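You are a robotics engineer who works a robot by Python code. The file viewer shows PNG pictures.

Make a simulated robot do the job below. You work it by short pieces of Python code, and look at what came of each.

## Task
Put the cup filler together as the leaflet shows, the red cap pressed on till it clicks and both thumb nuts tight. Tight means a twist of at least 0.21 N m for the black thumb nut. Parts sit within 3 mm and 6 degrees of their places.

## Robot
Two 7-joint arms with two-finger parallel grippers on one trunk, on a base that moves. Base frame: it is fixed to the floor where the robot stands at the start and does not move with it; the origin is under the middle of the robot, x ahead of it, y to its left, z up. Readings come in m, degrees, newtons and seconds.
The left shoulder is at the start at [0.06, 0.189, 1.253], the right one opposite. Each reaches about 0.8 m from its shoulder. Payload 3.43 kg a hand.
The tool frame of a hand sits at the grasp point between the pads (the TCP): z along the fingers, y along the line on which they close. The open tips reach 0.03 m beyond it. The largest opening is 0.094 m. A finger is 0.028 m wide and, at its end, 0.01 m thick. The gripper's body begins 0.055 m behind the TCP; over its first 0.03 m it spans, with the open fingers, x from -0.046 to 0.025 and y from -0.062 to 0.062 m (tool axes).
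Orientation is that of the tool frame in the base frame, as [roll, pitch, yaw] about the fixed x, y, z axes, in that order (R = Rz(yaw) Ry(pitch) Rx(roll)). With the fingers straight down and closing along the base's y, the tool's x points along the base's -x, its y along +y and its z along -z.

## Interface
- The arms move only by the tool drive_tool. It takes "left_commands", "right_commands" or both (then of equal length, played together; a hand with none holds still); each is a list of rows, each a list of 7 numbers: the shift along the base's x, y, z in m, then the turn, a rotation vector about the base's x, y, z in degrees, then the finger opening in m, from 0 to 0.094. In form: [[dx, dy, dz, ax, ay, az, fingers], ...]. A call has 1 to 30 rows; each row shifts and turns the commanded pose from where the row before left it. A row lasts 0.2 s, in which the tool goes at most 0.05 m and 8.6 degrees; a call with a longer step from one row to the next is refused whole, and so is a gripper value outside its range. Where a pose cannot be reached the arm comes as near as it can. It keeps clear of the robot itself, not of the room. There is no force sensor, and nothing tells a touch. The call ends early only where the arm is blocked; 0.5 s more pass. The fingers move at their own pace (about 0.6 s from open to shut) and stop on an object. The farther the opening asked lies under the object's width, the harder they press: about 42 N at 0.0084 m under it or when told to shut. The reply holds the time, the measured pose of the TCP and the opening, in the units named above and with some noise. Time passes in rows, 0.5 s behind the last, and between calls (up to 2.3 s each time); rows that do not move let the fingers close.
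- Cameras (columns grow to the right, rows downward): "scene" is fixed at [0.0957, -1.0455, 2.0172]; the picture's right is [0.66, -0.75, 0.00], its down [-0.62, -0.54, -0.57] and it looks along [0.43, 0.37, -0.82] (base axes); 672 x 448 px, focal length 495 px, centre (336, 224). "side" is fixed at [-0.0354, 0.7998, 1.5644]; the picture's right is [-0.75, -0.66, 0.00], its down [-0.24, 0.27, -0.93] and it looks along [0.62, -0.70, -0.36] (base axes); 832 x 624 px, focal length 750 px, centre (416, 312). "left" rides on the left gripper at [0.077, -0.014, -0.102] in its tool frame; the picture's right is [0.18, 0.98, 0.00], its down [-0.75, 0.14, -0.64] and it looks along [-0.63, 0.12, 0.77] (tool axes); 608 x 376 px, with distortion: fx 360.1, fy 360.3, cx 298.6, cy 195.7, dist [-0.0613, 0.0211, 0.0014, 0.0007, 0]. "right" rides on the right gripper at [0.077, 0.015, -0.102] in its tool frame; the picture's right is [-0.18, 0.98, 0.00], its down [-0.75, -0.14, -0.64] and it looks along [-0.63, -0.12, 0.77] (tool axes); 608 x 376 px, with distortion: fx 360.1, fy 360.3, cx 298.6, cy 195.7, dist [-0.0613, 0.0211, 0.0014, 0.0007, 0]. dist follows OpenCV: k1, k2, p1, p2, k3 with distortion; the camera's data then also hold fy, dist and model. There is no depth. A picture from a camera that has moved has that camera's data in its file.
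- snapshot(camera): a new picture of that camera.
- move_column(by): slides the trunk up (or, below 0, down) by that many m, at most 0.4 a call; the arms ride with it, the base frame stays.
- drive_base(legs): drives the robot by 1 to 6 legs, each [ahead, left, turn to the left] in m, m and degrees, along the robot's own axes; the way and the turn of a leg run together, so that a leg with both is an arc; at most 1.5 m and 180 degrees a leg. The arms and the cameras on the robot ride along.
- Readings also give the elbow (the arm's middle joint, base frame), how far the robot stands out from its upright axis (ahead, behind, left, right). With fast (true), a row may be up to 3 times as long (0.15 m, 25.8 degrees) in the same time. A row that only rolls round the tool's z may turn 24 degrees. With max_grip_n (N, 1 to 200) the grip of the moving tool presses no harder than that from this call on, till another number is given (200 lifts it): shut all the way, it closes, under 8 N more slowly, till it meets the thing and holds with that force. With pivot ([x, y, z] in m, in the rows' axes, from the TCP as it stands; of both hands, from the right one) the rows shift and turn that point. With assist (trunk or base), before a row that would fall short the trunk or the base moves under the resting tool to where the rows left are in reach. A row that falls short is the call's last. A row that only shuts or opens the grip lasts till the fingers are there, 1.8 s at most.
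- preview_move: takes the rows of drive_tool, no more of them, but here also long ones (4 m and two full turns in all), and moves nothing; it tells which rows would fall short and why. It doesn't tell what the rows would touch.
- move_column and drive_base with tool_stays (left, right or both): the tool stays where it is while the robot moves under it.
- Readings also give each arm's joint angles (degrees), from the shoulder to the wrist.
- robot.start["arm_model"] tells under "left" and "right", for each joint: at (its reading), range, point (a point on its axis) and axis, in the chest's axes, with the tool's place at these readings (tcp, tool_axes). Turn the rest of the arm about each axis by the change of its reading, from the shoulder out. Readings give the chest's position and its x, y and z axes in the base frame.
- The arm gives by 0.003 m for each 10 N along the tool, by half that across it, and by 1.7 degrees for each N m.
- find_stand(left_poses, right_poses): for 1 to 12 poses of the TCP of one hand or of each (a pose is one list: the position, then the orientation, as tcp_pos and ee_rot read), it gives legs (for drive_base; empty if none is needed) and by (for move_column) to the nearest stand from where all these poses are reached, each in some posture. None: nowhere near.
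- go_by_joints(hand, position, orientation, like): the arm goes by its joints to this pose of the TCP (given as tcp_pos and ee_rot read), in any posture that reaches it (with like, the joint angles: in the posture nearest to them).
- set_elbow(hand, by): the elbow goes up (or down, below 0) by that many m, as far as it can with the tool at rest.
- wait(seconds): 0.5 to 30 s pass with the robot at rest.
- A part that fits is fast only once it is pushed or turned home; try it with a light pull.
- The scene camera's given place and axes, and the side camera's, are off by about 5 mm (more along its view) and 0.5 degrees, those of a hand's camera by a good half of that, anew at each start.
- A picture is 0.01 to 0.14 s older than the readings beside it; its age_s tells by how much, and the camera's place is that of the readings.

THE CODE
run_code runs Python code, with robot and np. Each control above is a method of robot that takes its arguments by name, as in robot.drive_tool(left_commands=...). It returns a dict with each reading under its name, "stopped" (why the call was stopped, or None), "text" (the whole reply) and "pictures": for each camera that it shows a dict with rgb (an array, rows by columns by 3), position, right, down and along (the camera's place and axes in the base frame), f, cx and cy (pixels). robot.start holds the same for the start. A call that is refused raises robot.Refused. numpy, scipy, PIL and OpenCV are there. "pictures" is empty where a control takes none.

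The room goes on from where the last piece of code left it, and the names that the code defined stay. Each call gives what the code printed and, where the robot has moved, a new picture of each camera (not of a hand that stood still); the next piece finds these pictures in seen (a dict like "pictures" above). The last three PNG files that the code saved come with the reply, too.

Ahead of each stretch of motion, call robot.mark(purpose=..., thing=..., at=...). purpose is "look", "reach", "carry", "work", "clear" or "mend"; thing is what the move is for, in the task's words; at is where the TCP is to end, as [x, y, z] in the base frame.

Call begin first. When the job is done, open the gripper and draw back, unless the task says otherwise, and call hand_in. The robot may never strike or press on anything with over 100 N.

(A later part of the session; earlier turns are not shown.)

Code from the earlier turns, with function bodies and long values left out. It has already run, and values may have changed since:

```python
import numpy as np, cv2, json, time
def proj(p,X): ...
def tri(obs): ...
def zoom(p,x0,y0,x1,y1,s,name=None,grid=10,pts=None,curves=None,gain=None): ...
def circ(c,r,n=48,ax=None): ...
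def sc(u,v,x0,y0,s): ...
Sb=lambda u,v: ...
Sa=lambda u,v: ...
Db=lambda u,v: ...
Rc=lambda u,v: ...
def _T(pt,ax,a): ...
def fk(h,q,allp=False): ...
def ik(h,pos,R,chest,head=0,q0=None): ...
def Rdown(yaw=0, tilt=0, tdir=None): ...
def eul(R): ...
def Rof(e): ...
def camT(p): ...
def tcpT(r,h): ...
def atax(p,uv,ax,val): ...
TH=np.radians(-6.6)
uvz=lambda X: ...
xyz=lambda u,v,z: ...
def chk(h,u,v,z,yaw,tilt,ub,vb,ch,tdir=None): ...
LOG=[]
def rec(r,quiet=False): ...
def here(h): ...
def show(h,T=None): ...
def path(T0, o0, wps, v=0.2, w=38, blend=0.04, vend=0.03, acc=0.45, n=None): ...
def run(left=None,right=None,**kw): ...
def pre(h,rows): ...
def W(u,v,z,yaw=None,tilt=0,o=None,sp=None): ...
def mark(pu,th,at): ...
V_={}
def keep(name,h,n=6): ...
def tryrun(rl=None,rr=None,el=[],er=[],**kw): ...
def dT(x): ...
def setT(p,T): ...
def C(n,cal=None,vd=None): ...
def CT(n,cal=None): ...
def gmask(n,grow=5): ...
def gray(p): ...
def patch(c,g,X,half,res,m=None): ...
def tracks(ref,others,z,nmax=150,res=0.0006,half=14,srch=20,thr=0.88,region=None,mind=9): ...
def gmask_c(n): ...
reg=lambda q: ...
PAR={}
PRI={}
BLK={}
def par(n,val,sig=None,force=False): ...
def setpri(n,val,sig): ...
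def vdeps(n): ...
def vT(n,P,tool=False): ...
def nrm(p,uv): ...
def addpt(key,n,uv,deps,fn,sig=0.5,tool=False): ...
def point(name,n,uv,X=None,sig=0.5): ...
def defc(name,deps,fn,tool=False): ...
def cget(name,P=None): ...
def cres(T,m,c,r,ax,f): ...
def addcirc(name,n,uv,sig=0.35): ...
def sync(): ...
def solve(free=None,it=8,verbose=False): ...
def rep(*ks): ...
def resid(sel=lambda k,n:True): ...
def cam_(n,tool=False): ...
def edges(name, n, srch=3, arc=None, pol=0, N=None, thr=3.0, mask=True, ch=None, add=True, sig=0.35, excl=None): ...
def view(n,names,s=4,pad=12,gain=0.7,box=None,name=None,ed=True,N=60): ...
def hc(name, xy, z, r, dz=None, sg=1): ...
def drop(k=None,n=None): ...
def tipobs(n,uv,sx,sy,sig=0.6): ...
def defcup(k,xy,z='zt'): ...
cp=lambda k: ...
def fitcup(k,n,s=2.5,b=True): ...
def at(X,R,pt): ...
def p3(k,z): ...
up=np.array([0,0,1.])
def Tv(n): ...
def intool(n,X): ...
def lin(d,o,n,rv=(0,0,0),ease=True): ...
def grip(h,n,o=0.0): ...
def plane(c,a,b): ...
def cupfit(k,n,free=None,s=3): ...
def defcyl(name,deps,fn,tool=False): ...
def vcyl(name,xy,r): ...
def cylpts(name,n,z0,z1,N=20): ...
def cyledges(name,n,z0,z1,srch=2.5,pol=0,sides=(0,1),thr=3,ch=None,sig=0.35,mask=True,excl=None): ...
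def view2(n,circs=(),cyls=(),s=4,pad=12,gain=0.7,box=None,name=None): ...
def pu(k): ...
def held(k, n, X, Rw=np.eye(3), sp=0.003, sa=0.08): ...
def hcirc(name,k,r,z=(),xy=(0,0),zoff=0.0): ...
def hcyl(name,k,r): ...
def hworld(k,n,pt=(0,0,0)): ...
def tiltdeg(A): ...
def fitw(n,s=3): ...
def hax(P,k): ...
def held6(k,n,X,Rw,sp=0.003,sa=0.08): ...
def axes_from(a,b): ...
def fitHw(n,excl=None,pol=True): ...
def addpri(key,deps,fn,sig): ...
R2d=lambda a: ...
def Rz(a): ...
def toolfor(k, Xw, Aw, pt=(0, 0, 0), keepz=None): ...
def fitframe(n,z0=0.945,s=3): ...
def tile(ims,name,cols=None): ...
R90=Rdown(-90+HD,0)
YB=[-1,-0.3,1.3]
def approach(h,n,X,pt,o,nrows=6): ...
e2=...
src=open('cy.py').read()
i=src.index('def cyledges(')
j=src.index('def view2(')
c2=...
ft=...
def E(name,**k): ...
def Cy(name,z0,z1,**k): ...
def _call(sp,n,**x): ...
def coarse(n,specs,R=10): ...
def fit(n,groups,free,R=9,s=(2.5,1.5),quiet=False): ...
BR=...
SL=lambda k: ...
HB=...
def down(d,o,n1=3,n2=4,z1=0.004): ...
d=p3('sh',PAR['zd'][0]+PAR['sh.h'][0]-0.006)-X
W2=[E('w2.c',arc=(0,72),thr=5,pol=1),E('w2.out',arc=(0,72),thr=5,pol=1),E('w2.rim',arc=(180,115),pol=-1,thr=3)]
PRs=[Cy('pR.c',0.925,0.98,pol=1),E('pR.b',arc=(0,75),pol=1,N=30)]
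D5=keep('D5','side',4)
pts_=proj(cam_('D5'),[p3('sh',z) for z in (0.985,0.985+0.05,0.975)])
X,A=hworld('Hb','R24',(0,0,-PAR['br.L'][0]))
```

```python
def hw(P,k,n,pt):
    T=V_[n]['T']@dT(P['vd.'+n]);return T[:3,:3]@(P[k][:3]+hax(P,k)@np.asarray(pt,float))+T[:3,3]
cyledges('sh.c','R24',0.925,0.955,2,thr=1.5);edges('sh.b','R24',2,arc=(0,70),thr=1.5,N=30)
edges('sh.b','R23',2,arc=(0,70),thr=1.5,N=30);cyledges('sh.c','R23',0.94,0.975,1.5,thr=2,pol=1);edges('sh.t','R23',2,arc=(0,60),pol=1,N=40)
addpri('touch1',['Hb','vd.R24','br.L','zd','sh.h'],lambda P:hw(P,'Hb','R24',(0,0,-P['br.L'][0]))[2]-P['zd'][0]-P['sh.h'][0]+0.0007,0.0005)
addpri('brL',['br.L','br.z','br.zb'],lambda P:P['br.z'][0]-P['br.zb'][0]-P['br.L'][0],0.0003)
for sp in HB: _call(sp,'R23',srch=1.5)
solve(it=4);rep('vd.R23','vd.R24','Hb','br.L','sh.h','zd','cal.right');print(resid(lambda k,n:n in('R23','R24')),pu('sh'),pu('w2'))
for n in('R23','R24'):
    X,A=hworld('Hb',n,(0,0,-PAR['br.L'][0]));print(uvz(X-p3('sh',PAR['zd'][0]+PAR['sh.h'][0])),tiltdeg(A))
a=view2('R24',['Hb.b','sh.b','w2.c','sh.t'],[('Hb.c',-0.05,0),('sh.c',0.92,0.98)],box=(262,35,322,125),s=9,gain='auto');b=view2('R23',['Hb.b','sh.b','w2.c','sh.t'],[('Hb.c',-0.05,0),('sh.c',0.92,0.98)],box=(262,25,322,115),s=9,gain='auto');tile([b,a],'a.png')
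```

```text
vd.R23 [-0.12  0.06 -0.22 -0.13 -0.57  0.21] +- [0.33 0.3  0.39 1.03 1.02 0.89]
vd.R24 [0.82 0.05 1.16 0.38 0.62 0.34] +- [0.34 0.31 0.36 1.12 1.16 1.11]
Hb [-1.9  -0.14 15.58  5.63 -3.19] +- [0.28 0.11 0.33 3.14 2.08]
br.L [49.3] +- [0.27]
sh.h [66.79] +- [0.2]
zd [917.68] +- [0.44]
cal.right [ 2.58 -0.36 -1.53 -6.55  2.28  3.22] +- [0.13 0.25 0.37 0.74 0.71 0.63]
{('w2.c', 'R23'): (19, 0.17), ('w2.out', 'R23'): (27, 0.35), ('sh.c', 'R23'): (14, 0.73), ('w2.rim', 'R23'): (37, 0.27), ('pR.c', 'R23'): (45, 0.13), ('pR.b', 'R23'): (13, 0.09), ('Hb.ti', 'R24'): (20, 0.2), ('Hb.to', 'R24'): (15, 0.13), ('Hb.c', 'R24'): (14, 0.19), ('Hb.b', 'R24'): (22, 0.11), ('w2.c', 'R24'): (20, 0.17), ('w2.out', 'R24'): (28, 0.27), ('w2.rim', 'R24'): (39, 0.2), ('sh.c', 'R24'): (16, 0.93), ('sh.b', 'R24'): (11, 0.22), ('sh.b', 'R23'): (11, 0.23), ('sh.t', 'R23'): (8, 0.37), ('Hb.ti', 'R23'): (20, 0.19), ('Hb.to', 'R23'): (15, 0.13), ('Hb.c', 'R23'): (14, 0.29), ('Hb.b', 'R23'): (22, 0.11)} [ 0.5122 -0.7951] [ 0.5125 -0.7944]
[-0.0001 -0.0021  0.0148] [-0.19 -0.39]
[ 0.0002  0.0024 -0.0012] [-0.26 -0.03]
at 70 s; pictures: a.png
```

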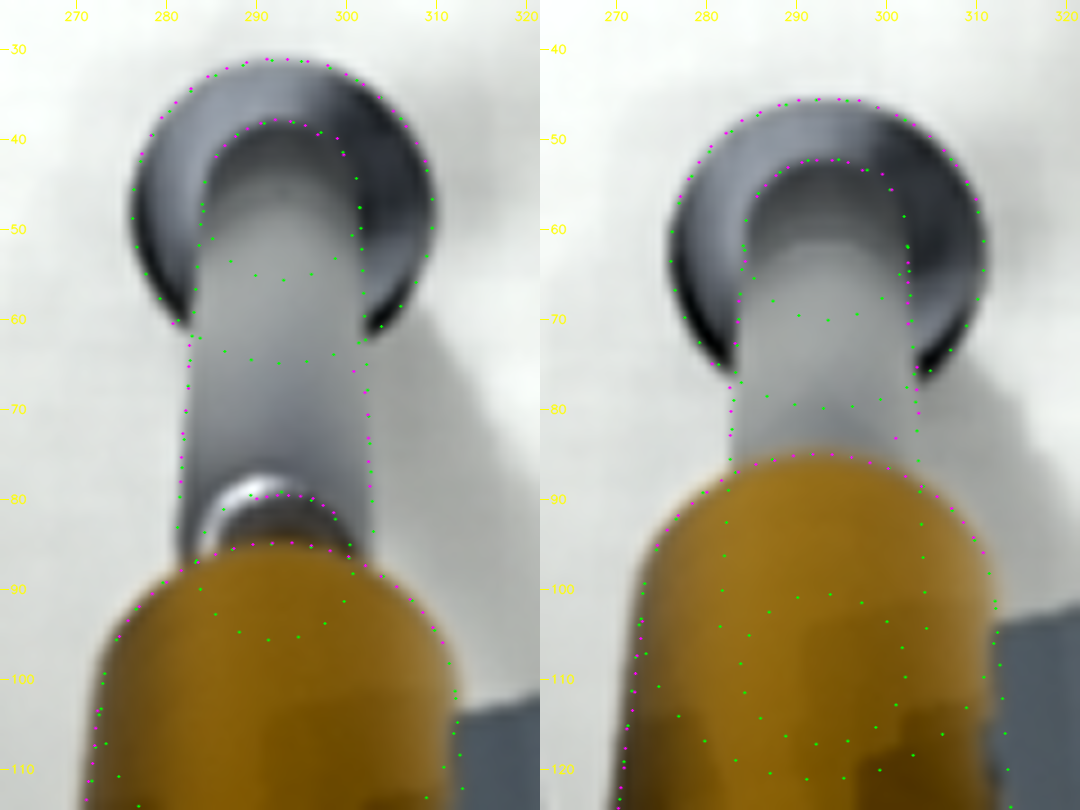

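```python
mark('mend','brass bush caught on the shaft top',p3('sh',1.04))
run(right=lin(xyz(0,-0.0006,0.004),0,1)+lin(xyz(-0.0002,-0.0016,0),0,1)+[[0]*7]+lin(up*-0.008,0,3,ease=False));show('right');R25=keep('R25','right')
old=PAR['Hb'].copy()
SHb=[E('sh.b',arc=(0,70),thr=1.5,N=30),E('w2.c',arc=(0,72),thr=5,pol=1)]
fit('R25',[W2+SHb[:1],HB],None,R=6);rep('vd.R25','Hb')
X,A=hworld('Hb','R25',(0,0,-PAR['br.L'][0]));print(uvz(X-p3('sh',PAR['zd'][0]+PAR['sh.h'][0])),tiltdeg(A))
```

```text
right uvz [ 0.5127 -0.7928  1.0416] rot [  0.15  -0.14 -89.93] open 0.0202 q [54.6, 26.6, 9.4, 108.6, 0.1, 35.1, 34.2] chest [0.2067, -0.3175, 1.1993]
R25 [[1.0, -1.0], [0.0, 0.0]] {'w2.c': (22, 0.14), 'w2.out': (28, 0.19), 'w2.rim': (38, 0.15), 'sh.b': (11, 0.23), 'Hb.ti': (21, 0.28), 'Hb.to': (15, 0.15), 'Hb.c': (14, 0.19), 'Hb.b': (23, 0.07)}
vd.R25 [-0.53 -0.66 -0.01  0.19  0.01  0.35] +- [0.32 0.3  0.36 1.14 1.16 1.1 ]
Hb [-1.91 -0.14 15.59  5.84 -3.35] +- [0.28 0.11 0.33 2.93 1.79]
[-0.0002  0.0002 -0.0077] [-0.15 -0.38]
at 72 s; pictures: scene, right, side
```

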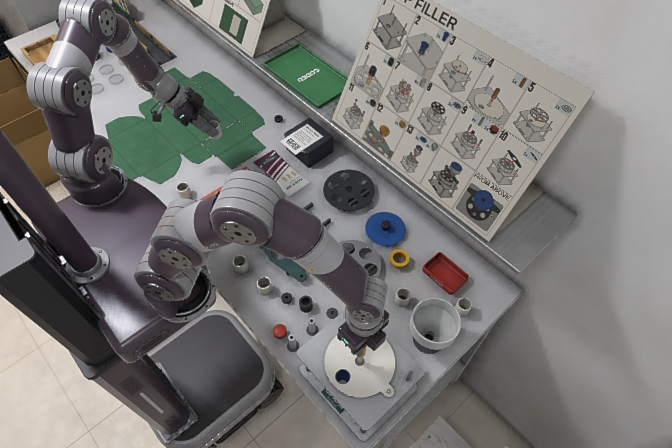

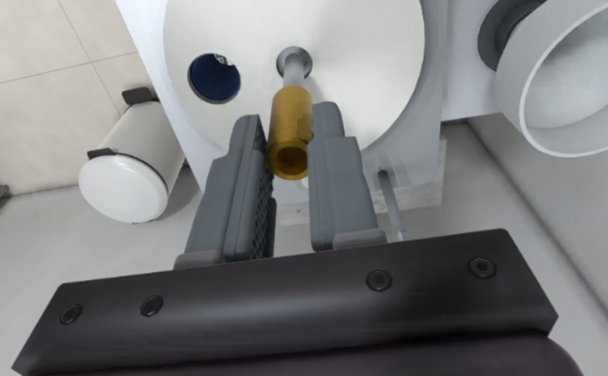

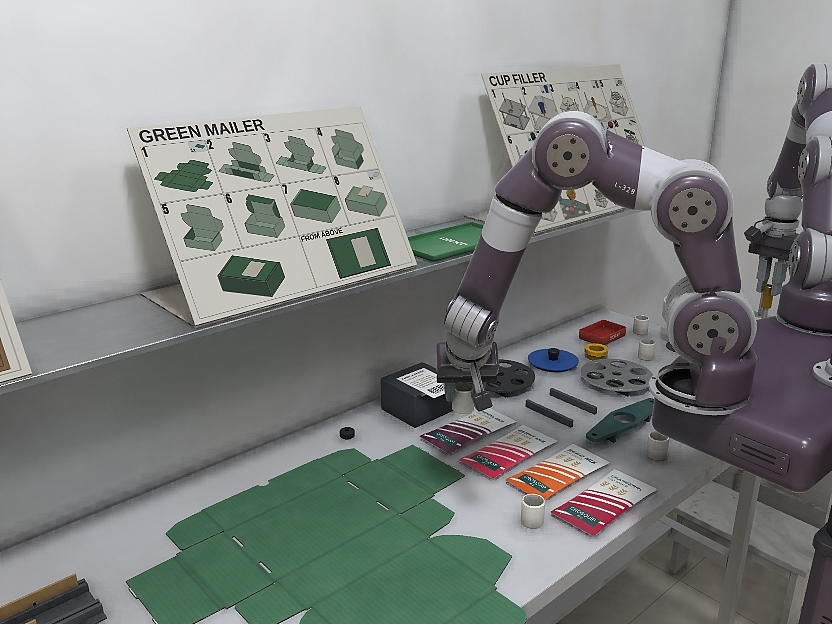

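```python
d=p3('sh',PAR['zd'][0]+0.0003)-X+xyz(0.0001,0.0003,0)
mark('carry','brass bush down the shaft',here('right')[:3,3]+d)
run(right=lin(d,0,8));show('right');R26=keep('R26','right')
W2n=[E('w2.out',arc=(0,72),thr=5,pol=1),E('w2.rim',arc=(180,115),pol=-1,thr=3)]
drop('Hb');fit('R26',HB[:2],['Hb'],R=4);rep('Hb')
fit('R26',W2n,['vd.R26'],R=6);rep('vd.R26')
X,A=hworld('Hb','R26',(0,0,-PAR['br.L'][0]));print(uvz(X-p3('sh',PAR['zd'][0])),tiltdeg(A))
view2('R26',['Hb.b','Hb.to','w2.c','sh.t','w2.out'],[('Hb.c',-0.05,0)],box=(130,50,360,220),s=4,name='a.png')
```

```text
right uvz [ 0.5115 -0.7939  0.982 ] rot [  0.18  -0.2  -89.93] open 0.0202 q [54.7, 33.1, 13.5, 107.0, 0.2, 26.1, 34.1] chest [0.2068, -0.3175, 1.1993]
R26 [[-0.5, -4.0]] {'Hb.ti': (17, 0.77), 'Hb.to': (5, 0.94)}
Hb [  0.71  -0.    15.53 -26.32  18.05] +- [ 0.2   0.14  0.3  12.22 18.87]
R26 [[-0.5, 0.5]] {'w2.out': (40, 0.12), 'w2.rim': (55, 0.26)}
vd.R26 [ 0.31  0.39  0.05  0.16  0.19 -0.1 ] +- [0.14 0.12 0.15 1.13 1.13 1.16]
[-0.001   0.0008 -0.0005] [0.81 1.64]
at 74 s; pictures: scene, right, side, a.png
```

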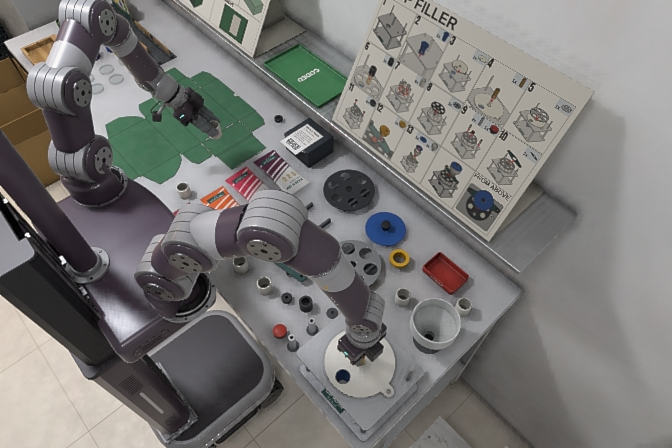

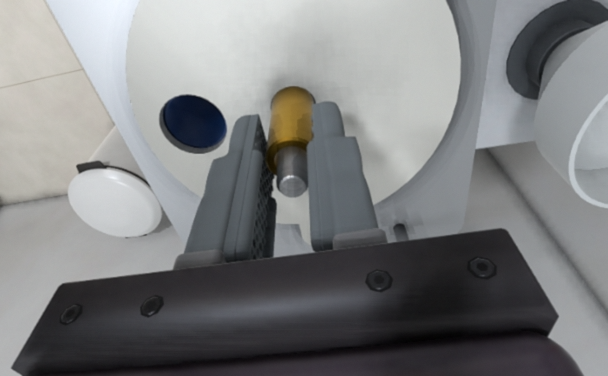

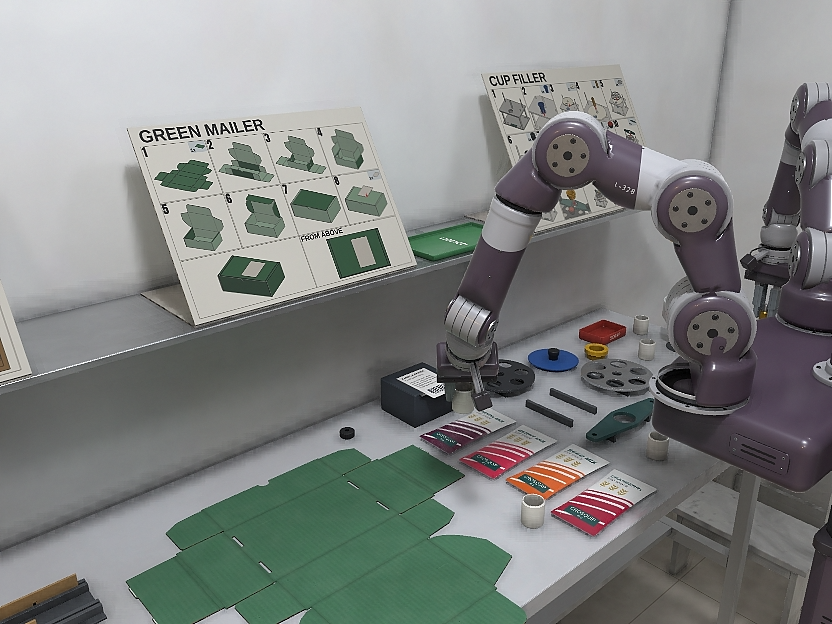

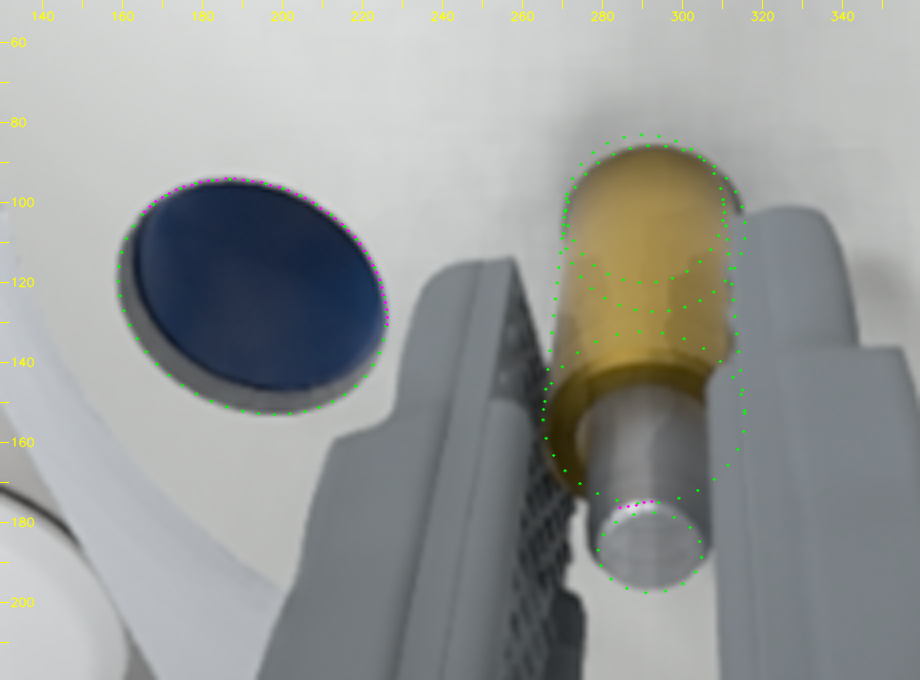

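```python
drop('Hb');BLK.pop(('touch1','-'),None)
def defdisc(k,xy,a,z,rh,th):
    par(k,xy,0.01);par(k+'.a',a,0.1);par(k+'.z',z,0.004);par(k+'.R',0.08,0.002);par(k+'.rc',0.0107,0.002);par(k+'.rh',rh,0.002);par(k+'.nth',-th,0.003)
    placedisc(k,k,k+'.a',[k+'.z'],k)
def placedisc(name,xy,a,zs,k):
    hc(name+'.rim',xy,zs,k+'.R');hc(name+'.rimb',xy,zs+[k+'.nth'],k+'.R');hc(name+'.c',xy,zs,k+'.rc');hc(name+'.cb',xy,zs+[k+'.nth'],k+'.rc')
    for i in range(6):
        for sfx,z in (('',zs),('b',zs+[k+'.nth'])):
            defc('%s.h%d%s'%(name,i,sfx),[xy,a,'pcr',k+'.rh']+z,lambda P,i=i,z=z:(np.r_[P[xy]+R2d(P[a][0]+i*np.pi/3)@[P['pcr'][0],0],sum(P[q][0] for q in z)],P[k+'.rh'][0]))
defdisc('g',PAR['p.gC'][:2],TH,0.821,0.0195,0.006);defdisc('k',PAR['p.kC'][:2],TH,0.821,0.016,0.006)
DC=lambda k:[k+'.rim',k+'.c']+[k+'.h%d'%i for i in range(6)]
for s in(2,1.2):
    for k in 'gk':
        for n in('S0','D0'):
            for c in DC(k)[1:]: edges(c,n,s,arc=(0,75) if n=='D0' else None,sig=0.8,thr=5)
            edges(k+'.rim',n,s,arc=(180,90),sig=0.8,thr=4)
    edges('g.rim','R20',s+1,arc=(180,110),thr=3)
    for c in DC('g')[2:]: edges(c,'R20',s+1,arc=(0,75),thr=4)
    solve(it=3)
rep('g.z','g.R','g.rc','g.rh','k.z','k.R','k.rc','k.rh');print(pu('g'),pu('k'),np.degrees(PAR['g.a']-TH),np.degrees(PAR['k.a']-TH))
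tile([view2('R20',DC('g')+['g.h5b','g.h4b'],box=(400,0,608,90),s=4),view2('D0',DC('g'),s=7,pad=6),view2('L9',DC('k'),s=6,pad=8,gain=0.45,box=(155,30,270,110)),view2('D0',DC('k'),s=7,pad=6,gain=0.45)],'a.png',2)
```

```text
g.z [820.3] +- [0.56]
g.R [79.33] +- [0.19]
g.rc [10.44] +- [0.67]
g.rh [19.52] +- [0.23]
k.z [821.15] +- [0.68]
k.R [79.36] +- [0.73]
k.rc [10.64] +- [0.76]
k.rh [14.94] +- [0.39]
[ 0.7167 -0.5601] [ 0.8915 -0.3599] [0.0716] [-1.034]
at 74 s; pictures: a.png
```

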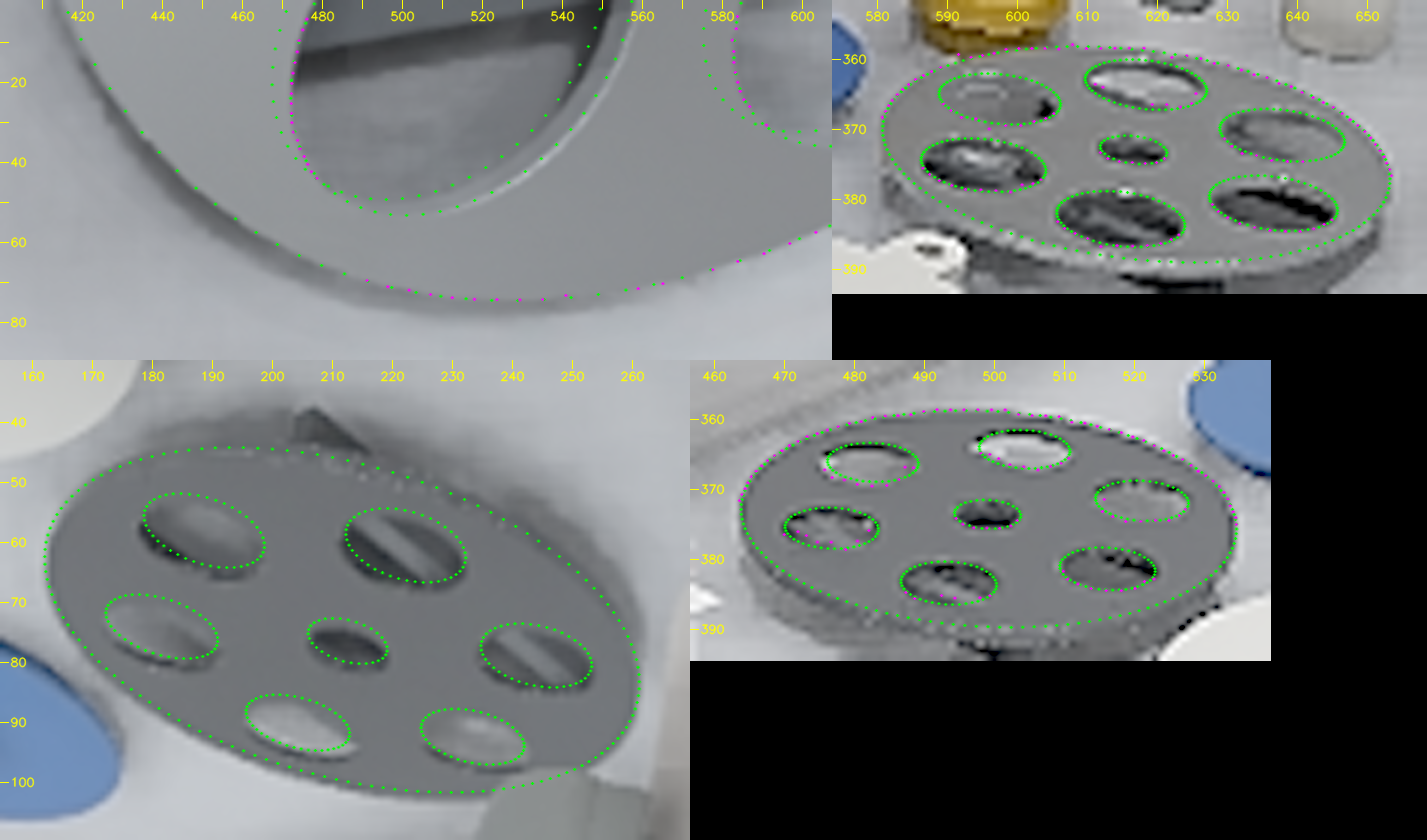

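```python
T=here('right')
mark('clear','brass bush',T[:3,3]+up*0.05)
run(right=[[0,0,0,0,0,0,0.034]]*2);R27=keep('R27','right')
g=p3('g',PAR['g.z'][0]+0.03-0.006)
mark('reach','grey disc',g)
rr=path(T,0.034,[(T[:3,3]+up*0.062,None,0.034,0.12),(xyz(0.62,-0.64,1.04),R90,0.09),(g+up*0.07,R90,0.09),(g+up*0.02,R90,0.09,0.1)],v=0.2,blend=[0.02,0.07,0.04])
if tryrun(None,rr):
    R28=keep('R28','right');S6=keep('S6','scene',4)
    G_=[E('g.c',arc=(0,75),thr=3),E('g.rim',arc=(180,110),thr=3)]+[E('g.h%d'%i,arc=(0,75),thr=3) for i in range(6)]
    fit('R28',G_,None,R=8)
    rep('g.z','g.R','g.rc','g.rh','vd.R28');print(pu('g'),np.degrees(PAR['g.a']-TH),intool('R28',p3('g',PAR['g.z'][0])))
    view2('R28',DC('g')+['g.cb','g.h4b','g.h5b'],box=(100,0,500,260),s=3,name='a.png')
```

```text
right uvz [ 0.7181 -0.5598  0.8635] rot [  0.    -0.13 -89.92] open 0.0894 q [9.7, 55.2, 15.8, 86.5, 0.0, 22.3, 79.4] chest [0.2068, -0.3165, 1.1979]
R28 [[0.5, -1.0]] {'g.c': (32, 0.22), 'g.rim': (57, 0.16), 'g.h0': (54, 0.18), 'g.h1': (5, 0.21), 'g.h2': (24, 0.23), 'g.h3': (49, 0.35), 'g.h4': (48, 0.18), 'g.h5': (49, 0.13)}
g.z [820.25] +- [0.53]
g.R [79.32] +- [0.13]
g.rc [11.19] +- [0.07]
g.rh [19.75] +- [0.04]
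vd.R28 [ 0.12 -0.01 -0.43  0.07  0.23 -0.1 ] +- [0.35 0.34 0.37 1.   1.03 1.14]
[ 0.7168 -0.5602] [0.14] [-0.0004 -0.0013  0.0437]
at 79 s; pictures: scene, right, side, a.png
```

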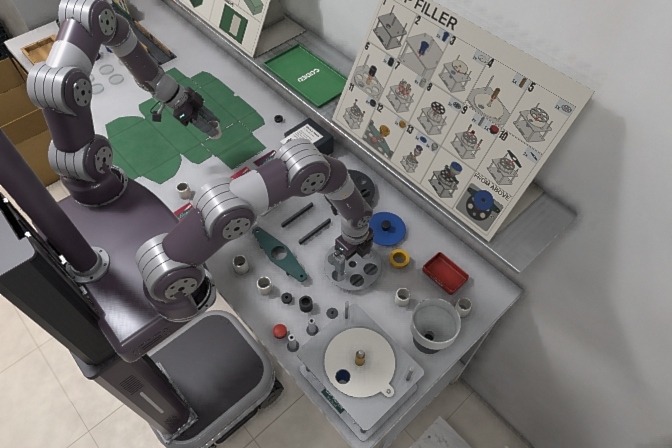

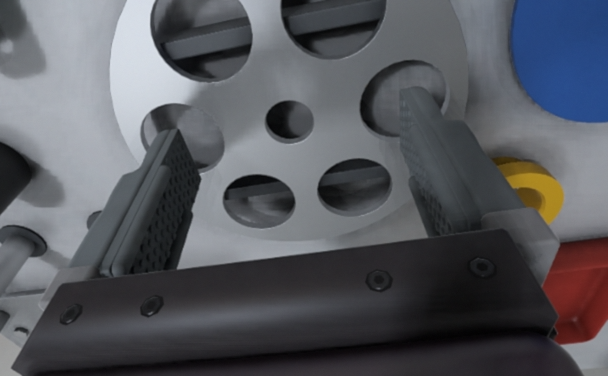

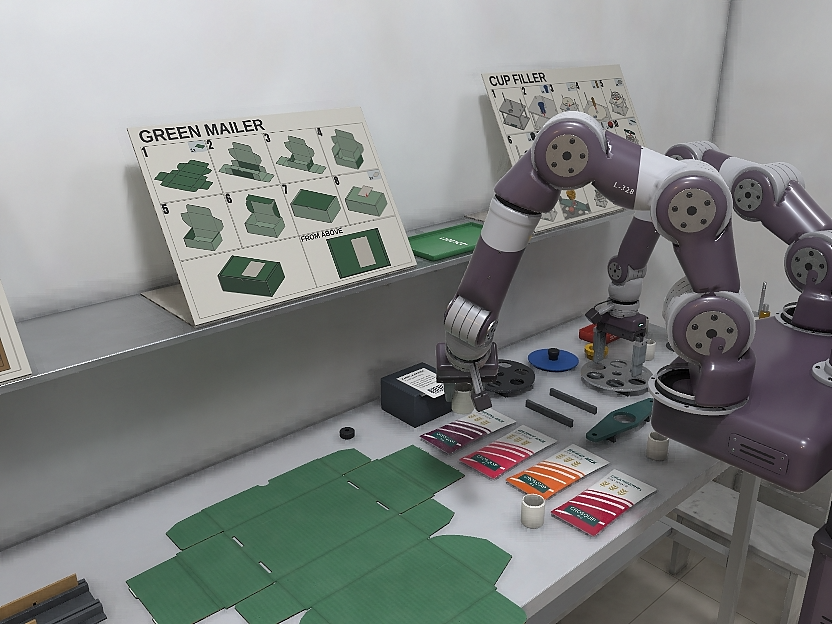

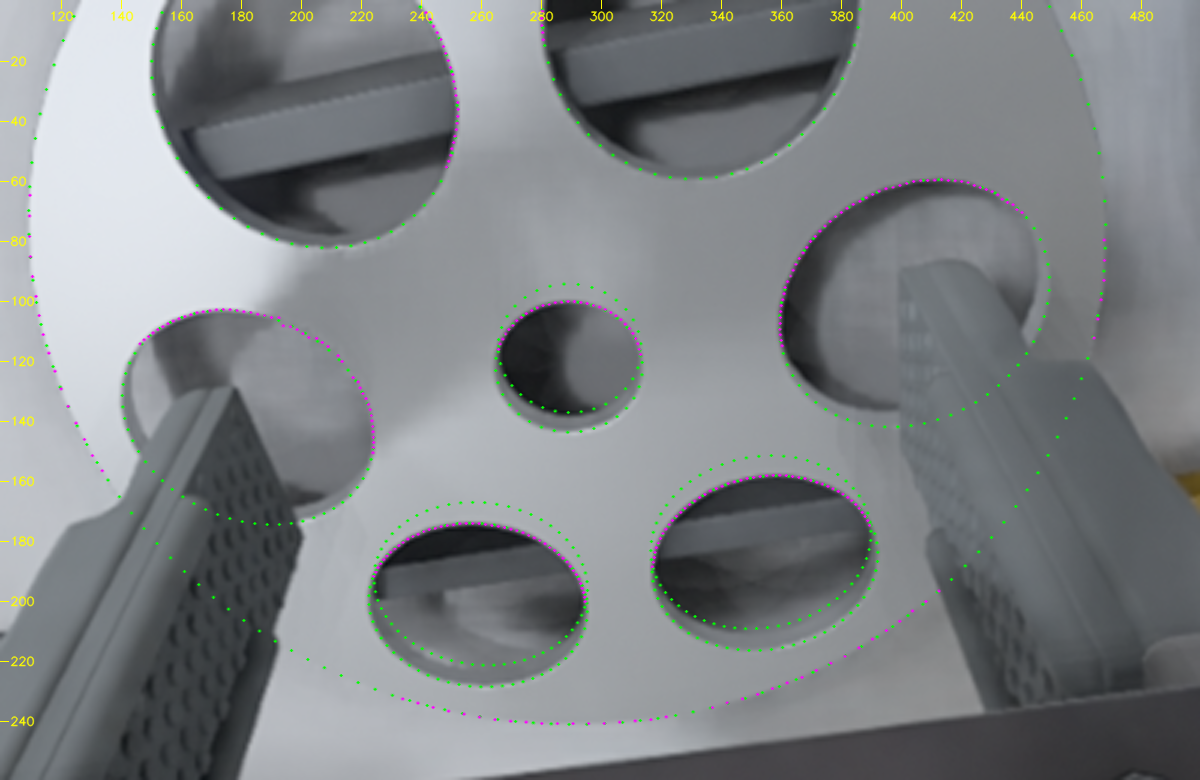

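```python
for c in('g.cb','g.h4b','g.h5b'): edges(c,'R28',2,arc=(180,55),pol=1)
solve(it=3);rep('g.nth','g.z')
run(right=approach('right','R28',p3('g',PAR['g.z'][0]),[0,0,0.0232],0.09,5));show('right')
R29=keep('R29','right');fit('R29',G_,['vd.R29'],R=8)
q=intool('R29',p3('g',PAR['g.z'][0]));print(q)
def helddisc(name,k):
    hcirc(name+'.rim',name,k+'.R');hcirc(name+'.c',name,k+'.rc');hcirc(name+'.cb',name,k+'.rc',k+'.nth');r=PAR['pcr'][0]
    for i in range(6):
        xy=(r*np.cos(i*np.pi/3),r*np.sin(i*np.pi/3));hcirc('%s.h%d'%(name,i),name,k+'.rh',xy=xy);hcirc('%s.h%db'%(name,i),name,k+'.rh',k+'.nth',xy=xy)
if 0.021<q[2]<0.0248 and abs(q[0])<0.003:
    grip('right',35);R30=keep('R30','right')
    held6('Hg','R29',p3('g',PAR['g.z'][0]),Rz(PAR['g.a'][0]));helddisc('Hg','g')
    HG=[E('Hg.c',arc=(0,75),thr=3),E('Hg.rim',arc=(180,110),thr=3)]+[E('Hg.h%d'%i,arc=(0,75),thr=3) for i in range(6)]
    fit('R30',HG,['Hg'],R=6);rep('Hg')
    ZD=PAR['zd'][0];FA=PAR['fa'][0]
    pf,Rf=toolfor('Hg',p3('sh',ZD+0.05+0.005+0.005),Rz(FA));T=here('right')
    mark('carry','grey disc onto the bush',pf-up*0.05)
    rr=path(T,0,[(T[:3,3]+up*0.05,None,0,0.1),(xyz(0.66,-0.59,1.04),None,0),(np.r_[pf[:2],1.045],Rf,0,0.15),(pf,Rf,0,0.05)],v=0.2,blend=[0.02,0.04,0.012],vend=0.02)
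    if tryrun(None,rr): R31=keep('R31','right')
```

```text
g.nth [-5.21] +- [0.16]
g.z [820.24] +- [0.53]
right uvz [ 0.7163 -0.5606  0.8447] rot [  0.07  -0.09 -90.01] open 0.0894 q [9.8, 58.0, 16.5, 84.8, 0.0, 20.6, 79.3] chest [0.2069, -0.3166, 1.1979]
R29 [[0.5, 0.5]] {'g.c': (36, 0.32), 'g.rim': (32, 0.25), 'g.h0': (58, 0.3), 'g.h1': (11, 0.33), 'g.h2': (32, 0.34), 'g.h3': (52, 0.32), 'g.h4': (52, 0.12), 'g.h5': (53, 0.13)}
[0.0005 0.0008 0.0239]
grip right 0.0755
R30 [[-1.5, 1.5]] {'Hg.c': (36, 0.26), 'Hg.rim': (30, 0.19), 'Hg.h0': (47, 0.22), 'Hg.h1': (11, 0.26), 'Hg.h2': (33, 0.26), 'Hg.h3': (36, 0.4), 'Hg.h4': (52, 0.15), 'Hg.h5': (44, 0.19)}
Hg [ 0.12  0.06 23.58 -1.54 -1.82  0.2 ] +- [0.05 0.03 0.08 1.85 1.17 0.58]
right uvz [ 0.5144 -0.7945  1.0032] rot [  0.07   0.22 -90.09] open 0.0754 q [54.6, 28.7, 16.5, 104.3, 0.5, 30.6, 34.0] chest [0.2058, -0.3188, 1.1975]
at 87 s; pictures: scene, right, side
```

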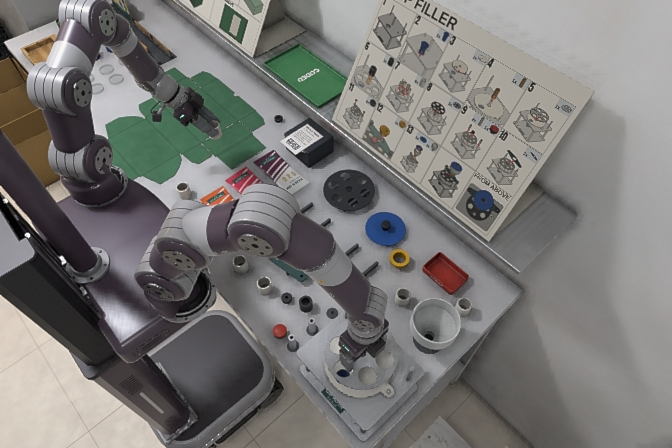

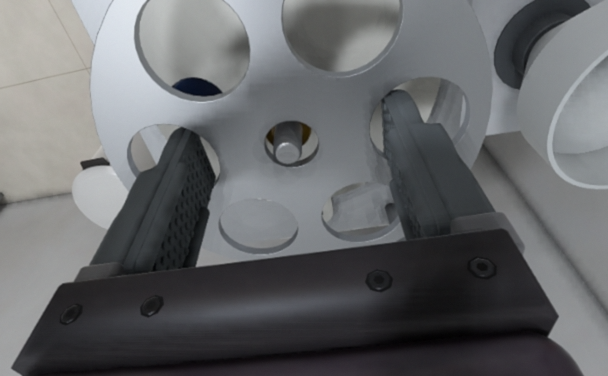

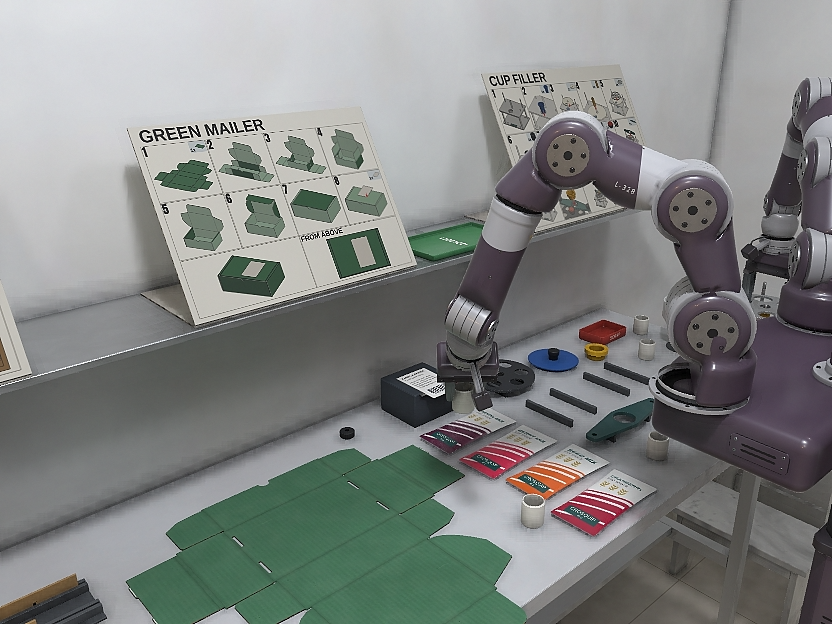

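```python
par('b2',PAR['sh'],0.003);addpri('b2sh',['b2','sh'],lambda P:P['b2']-P['sh'],0.0005)
hc('b2.to','b2',['zd','br.L'],'br.ro');vcyl('b2.c','b2','br.ro')
fit('R27',[Cy('b2.c',0.928,0.96,ch=YB,pol=1),E('sh.t',arc=(180,70),pol=1,thr=1.5),Cy('sh.c',0.972,0.981,pol=1)]+W2n,None,R=5)
def thru(k,n,margin=3):
    # exclusion: everything that is not seen through the holes of held disc k
    m=np.zeros(V_[n]['rgb'].shape[:2],np.uint8);c=cam_(n,True)
    for h in ['.c']+['.h%d'%i for i in range(6)]:
        ms=[]
        for sfx in('','b'):
            x,r,ax=cget(k+h+sfx);t=np.zeros_like(m);cv2.fillPoly(t,[np.round(proj(c,circ(x,r,60,ax))).astype(np.int32)],1);ms.append(t)
        m|=ms[0]&ms[1]
    m=cv2.erode(m,np.ones((2*margin+1,)*2,np.uint8));return lambda a:not m[int(a[1]),int(a[0])]
for sp in HG:_call(sp,'R31',srch=2)
ex=thru('Hg','R31')
fit('R31',[[E('sh.t',arc=(180,80),pol=0,thr=2),Cy('sh.c',0.972,0.982,thr=3)],[E('w2.out',arc=(0,72),thr=5,pol=1,excl=ex),E('w2.rim',arc=(180,115),pol=-1,thr=2,excl=ex)]],None,R=6)
rep('Hg','vd.R31','sh.h');print(resid(lambda k,n:n=='R31'),pu('b2'),pu('sh'),pu('w2'))
X,A=hworld('Hg','R31',(0,0,PAR['g.nth'][0]));print(uvz(X-p3('b2',PAR['zd'][0]+PAR['br.L'][0])),tiltdeg(A),np.degrees(np.arctan2(A[1,0],A[0,0])-PAR['fa'][0]))
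a=view2('R31',['Hg.c','sh.t','b2.to'],[('sh.c',0.968,0.982)],box=(255,110,330,180),s=8);b=view2('R31',['w2.out','w2.rim','pR.b'],box=(120,60,480,260),s=3);tile([a,b],'a.png')
```

```text
R27 [[-0.5, 2.5]] {'b2.c': (36, 0.22), 'sh.t': (15, 0.2), 'sh.c': (10, 0.54), 'w2.out': (30, 0.14), 'w2.rim': (47, 0.24)}
R31 [[1.0, -0.5], [0.5, -0.5]] {'sh.t': (15, 0.15), 'sh.c': (11, 0.51), 'w2.out': (22, 0.13), 'w2.rim': (5, 0.18)}
Hg [ 0.18  0.07 23.54 -1.46 -2.55  0.3 ] +- [0.23 0.1  0.42 1.67 0.96 0.88]
vd.R31 [-0.49 -0.42  0.51 -0.17 -0.13 -0.02] +- [0.28 0.23 0.31 1.   1.09 1.13]
sh.h [66.82] +- [0.18]
{('Hg.c', 'R31'): (33, 0.21), ('Hg.rim', 'R31'): (29, 0.32), ('Hg.h0', 'R31'): (46, 0.41), ('Hg.h1', 'R31'): (11, 0.64), ('Hg.h2', 'R31'): (33, 0.54), ('Hg.h3', 'R31'): (36, 0.37), ('Hg.h4', 'R31'): (48, 0.56), ('Hg.h5', 'R31'): (40, 0.77), ('sh.t', 'R31'): (15, 0.15), ('sh.c', 'R31'): (11, 0.51), ('w2.out', 'R31'): (22, 0.13), ('w2.rim', 'R31'): (5, 0.18)} [ 0.5118 -0.7951] [ 0.5122 -0.7952] [ 0.5125 -0.7945]
[0.0023 0.0004 0.0064] [-0.21 -0.18] 0.06859499918689585
at 87 s; pictures: a.png
```

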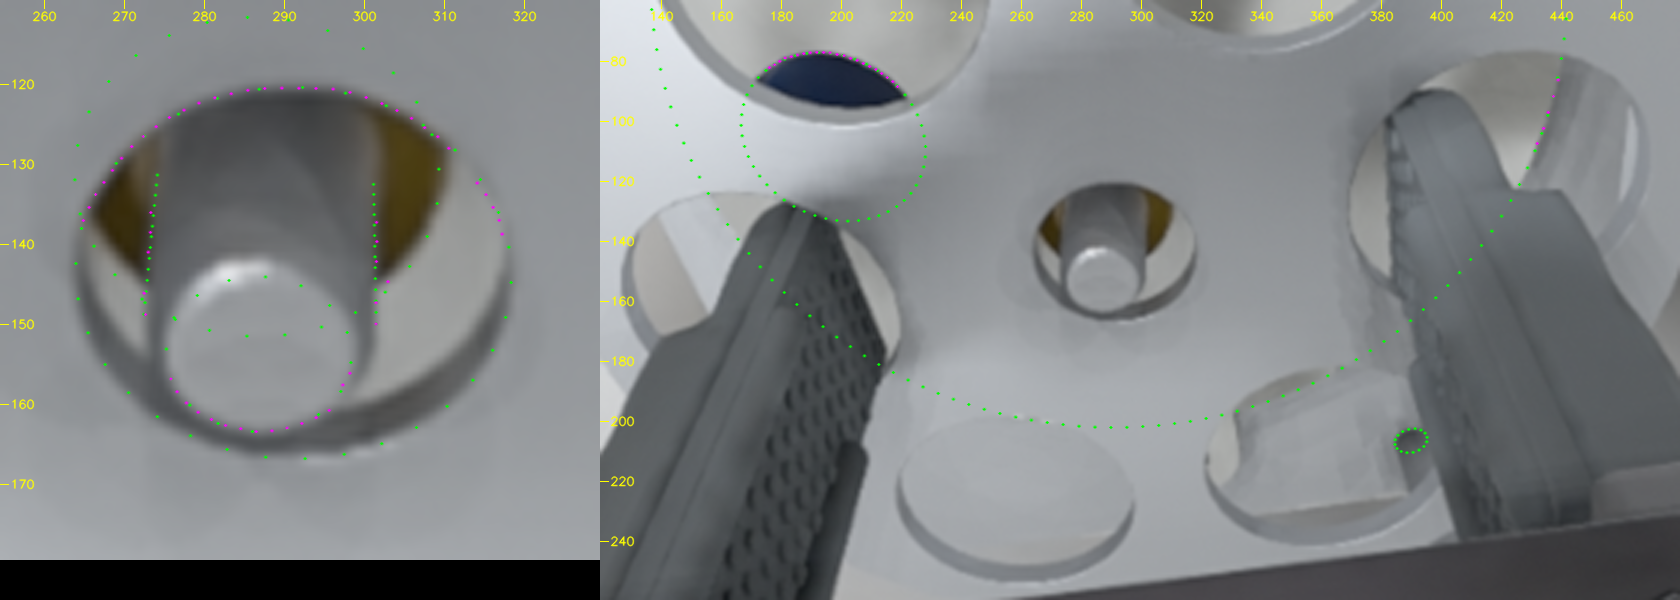

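```python
drop('Hg',n='R31')
d=p3('b2',PAR['zd'][0]+PAR['br.L'][0]-0.005)-X
run(right=down(d,0,2,3,0.002));show('right');R32=keep('R32','right')
ex=thru('Hg','R32')
SHT=[E('sh.t',arc=(180,80),pol=0,thr=2),Cy('sh.c',0.972,0.982,thr=3)]
fit('R32',[SHT,[E('w2.out',arc=(0,72),thr=5,pol=1,excl=ex),E('w2.rim',arc=(180,115),pol=-1,thr=2,excl=ex)]],['vd.R32'],R=6)
X,A=hworld('Hg','R32',(0,0,PAR['g.nth'][0]));e=uvz(X-p3('b2',PAR['zd'][0]+PAR['br.L'][0]));print(e,tiltdeg(A));rep('vd.R32')
if e[2]<-0.0035:
    d=p3('sh',PAR['zd'][0]+0.005+0.0018)-X;d[:2]=(p3('b2',0)+p3('sh',0))[:2]/2-X[:2]
    run(right=lin(d,0,7));show('right');R33=keep('R33','right')
    ex=thru('Hg','R33')
    fit('R33',[SHT,[E('w2.out',thr=5,pol=1,excl=ex)]],['vd.R33'],R=6)
    X,A=hworld('Hg','R33',(0,0,PAR['g.nth'][0]));print(uvz(X-p3('b2',PAR['zd'][0]+0.005)),tiltdeg(A),np.degrees(np.arctan2(A[1,0],A[0,0])-PAR['fa'][0]))
```

```text
right uvz [ 0.5114 -0.7948  0.9898] rot [  0.04   0.22 -90.01] open 0.0754 q [54.9, 29.8, 17.4, 104.2, 0.5, 28.6, 33.8] chest [0.2059, -0.3189, 1.1975]
R32 [[-1.5, -0.5], [-1.5, 0.0]] {'sh.t': (15, 0.44), 'sh.c': (14, 0.21), 'w2.out': (14, 0.12), 'w2.rim': (26, 0.37)}
[ 0.0003  0.0007 -0.0058] [-0.17 -0.19]
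vd.R32 [ 0.24  0.68 -0.73 -0.15 -0.02  0.43] +- [0.17 0.07 0.23 0.98 0.87 1.1 ]
right uvz [ 0.5128 -0.7953  0.9561] rot [  0.12   0.22 -89.89] open 0.0754 q [54.9, 34.4, 19.6, 102.2, 0.6, 24.0, 33.6] chest [0.206, -0.3189, 1.1975]
R33 [[3.0, 2.5], [5.5, -4.0]] {'sh.t': (20, 0.42), 'sh.c': (18, 0.42), 'w2.out': (5, 1.09)}
[0.0004 0.0017 0.0048] [-0.21 -0.21] 0.24422466274975632
at 90 s; pictures: scene, right, side
```

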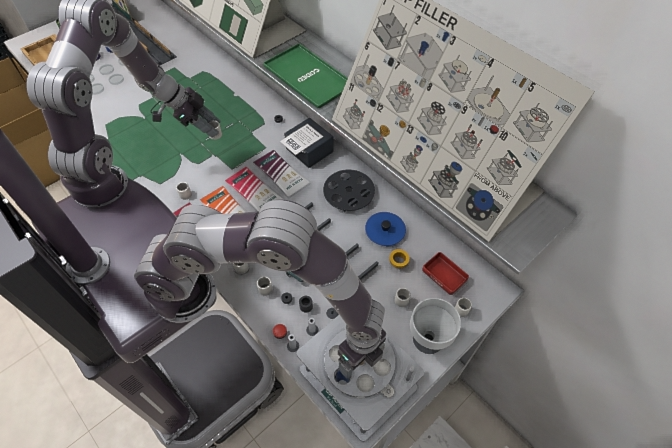

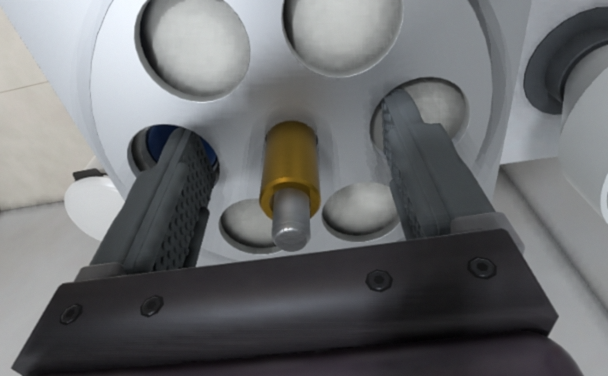

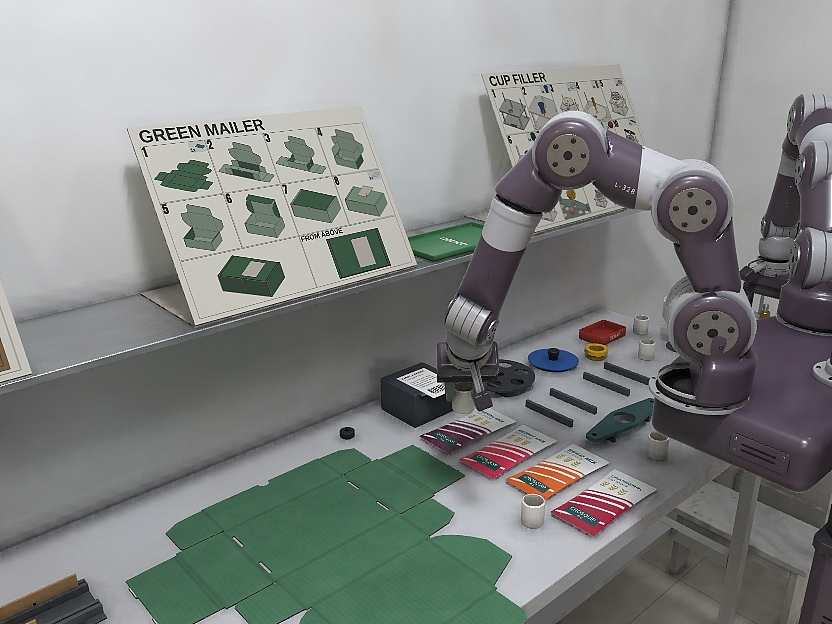

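```python
drop('w2',n='R33');PAR['vd.R33'][:]=0
fit('R33',[[E('sh.t',arc=(180,80),pol=0,thr=2),Cy('sh.c',0.972,0.982,thr=3),Cy('b2.c',0.935,0.962,ch=YB,pol=1),E('b2.to',arc=[(110,20),(-110,20)],ch=YB,pol=1)]],['vd.R33'],R=6)
X,A=hworld('Hg','R33',(0,0,PAR['g.nth'][0]));print(uvz(X-p3('b2',PAR['zd'][0]+0.005)),tiltdeg(A));rep('vd.R33')
for e in LOG[-3:]: print(e['clock'],np.round(uvz(np.array(e['right_tcp_pos'])),4),e['right_ee_rot'])
hc('w2.outb','w2','zd','w.ro')
view2('R33',['Hg.c','Hg.h3','Hg.h3b','Hg.h2','Hg.h2b','Hg.rim','sh.t','b2.to','w2.out','w2.rim'],[('b2.c',0.93,0.96)],box=(70,0,520,260),s=4,name='a.png')
```

```text
R33 [[3.0, 2.5]] {'sh.t': (21, 0.43), 'sh.c': (21, 0.19), 'b2.c': (42, 0.26), 'b2.to': (22, 0.56)}
[0.0002 0.0001 0.0035] [-0.27 -0.16]
vd.R33 [ 0.07 -1.01  1.09 -0.3  -0.58 -0.01] +- [0.33 0.08 0.29 1.09 1.19 1.2 ]
86.9 [ 0.5146 -0.7953  1.0036] [179.8, -0.2, 83.5]
88.4 [ 0.5121 -0.7939  0.9923] [179.8, -0.1, 83.5]
90.2 [ 0.5121 -0.7962  0.956 ] [179.8, -0.2, 83.5]
at 90 s; pictures: a.png
```

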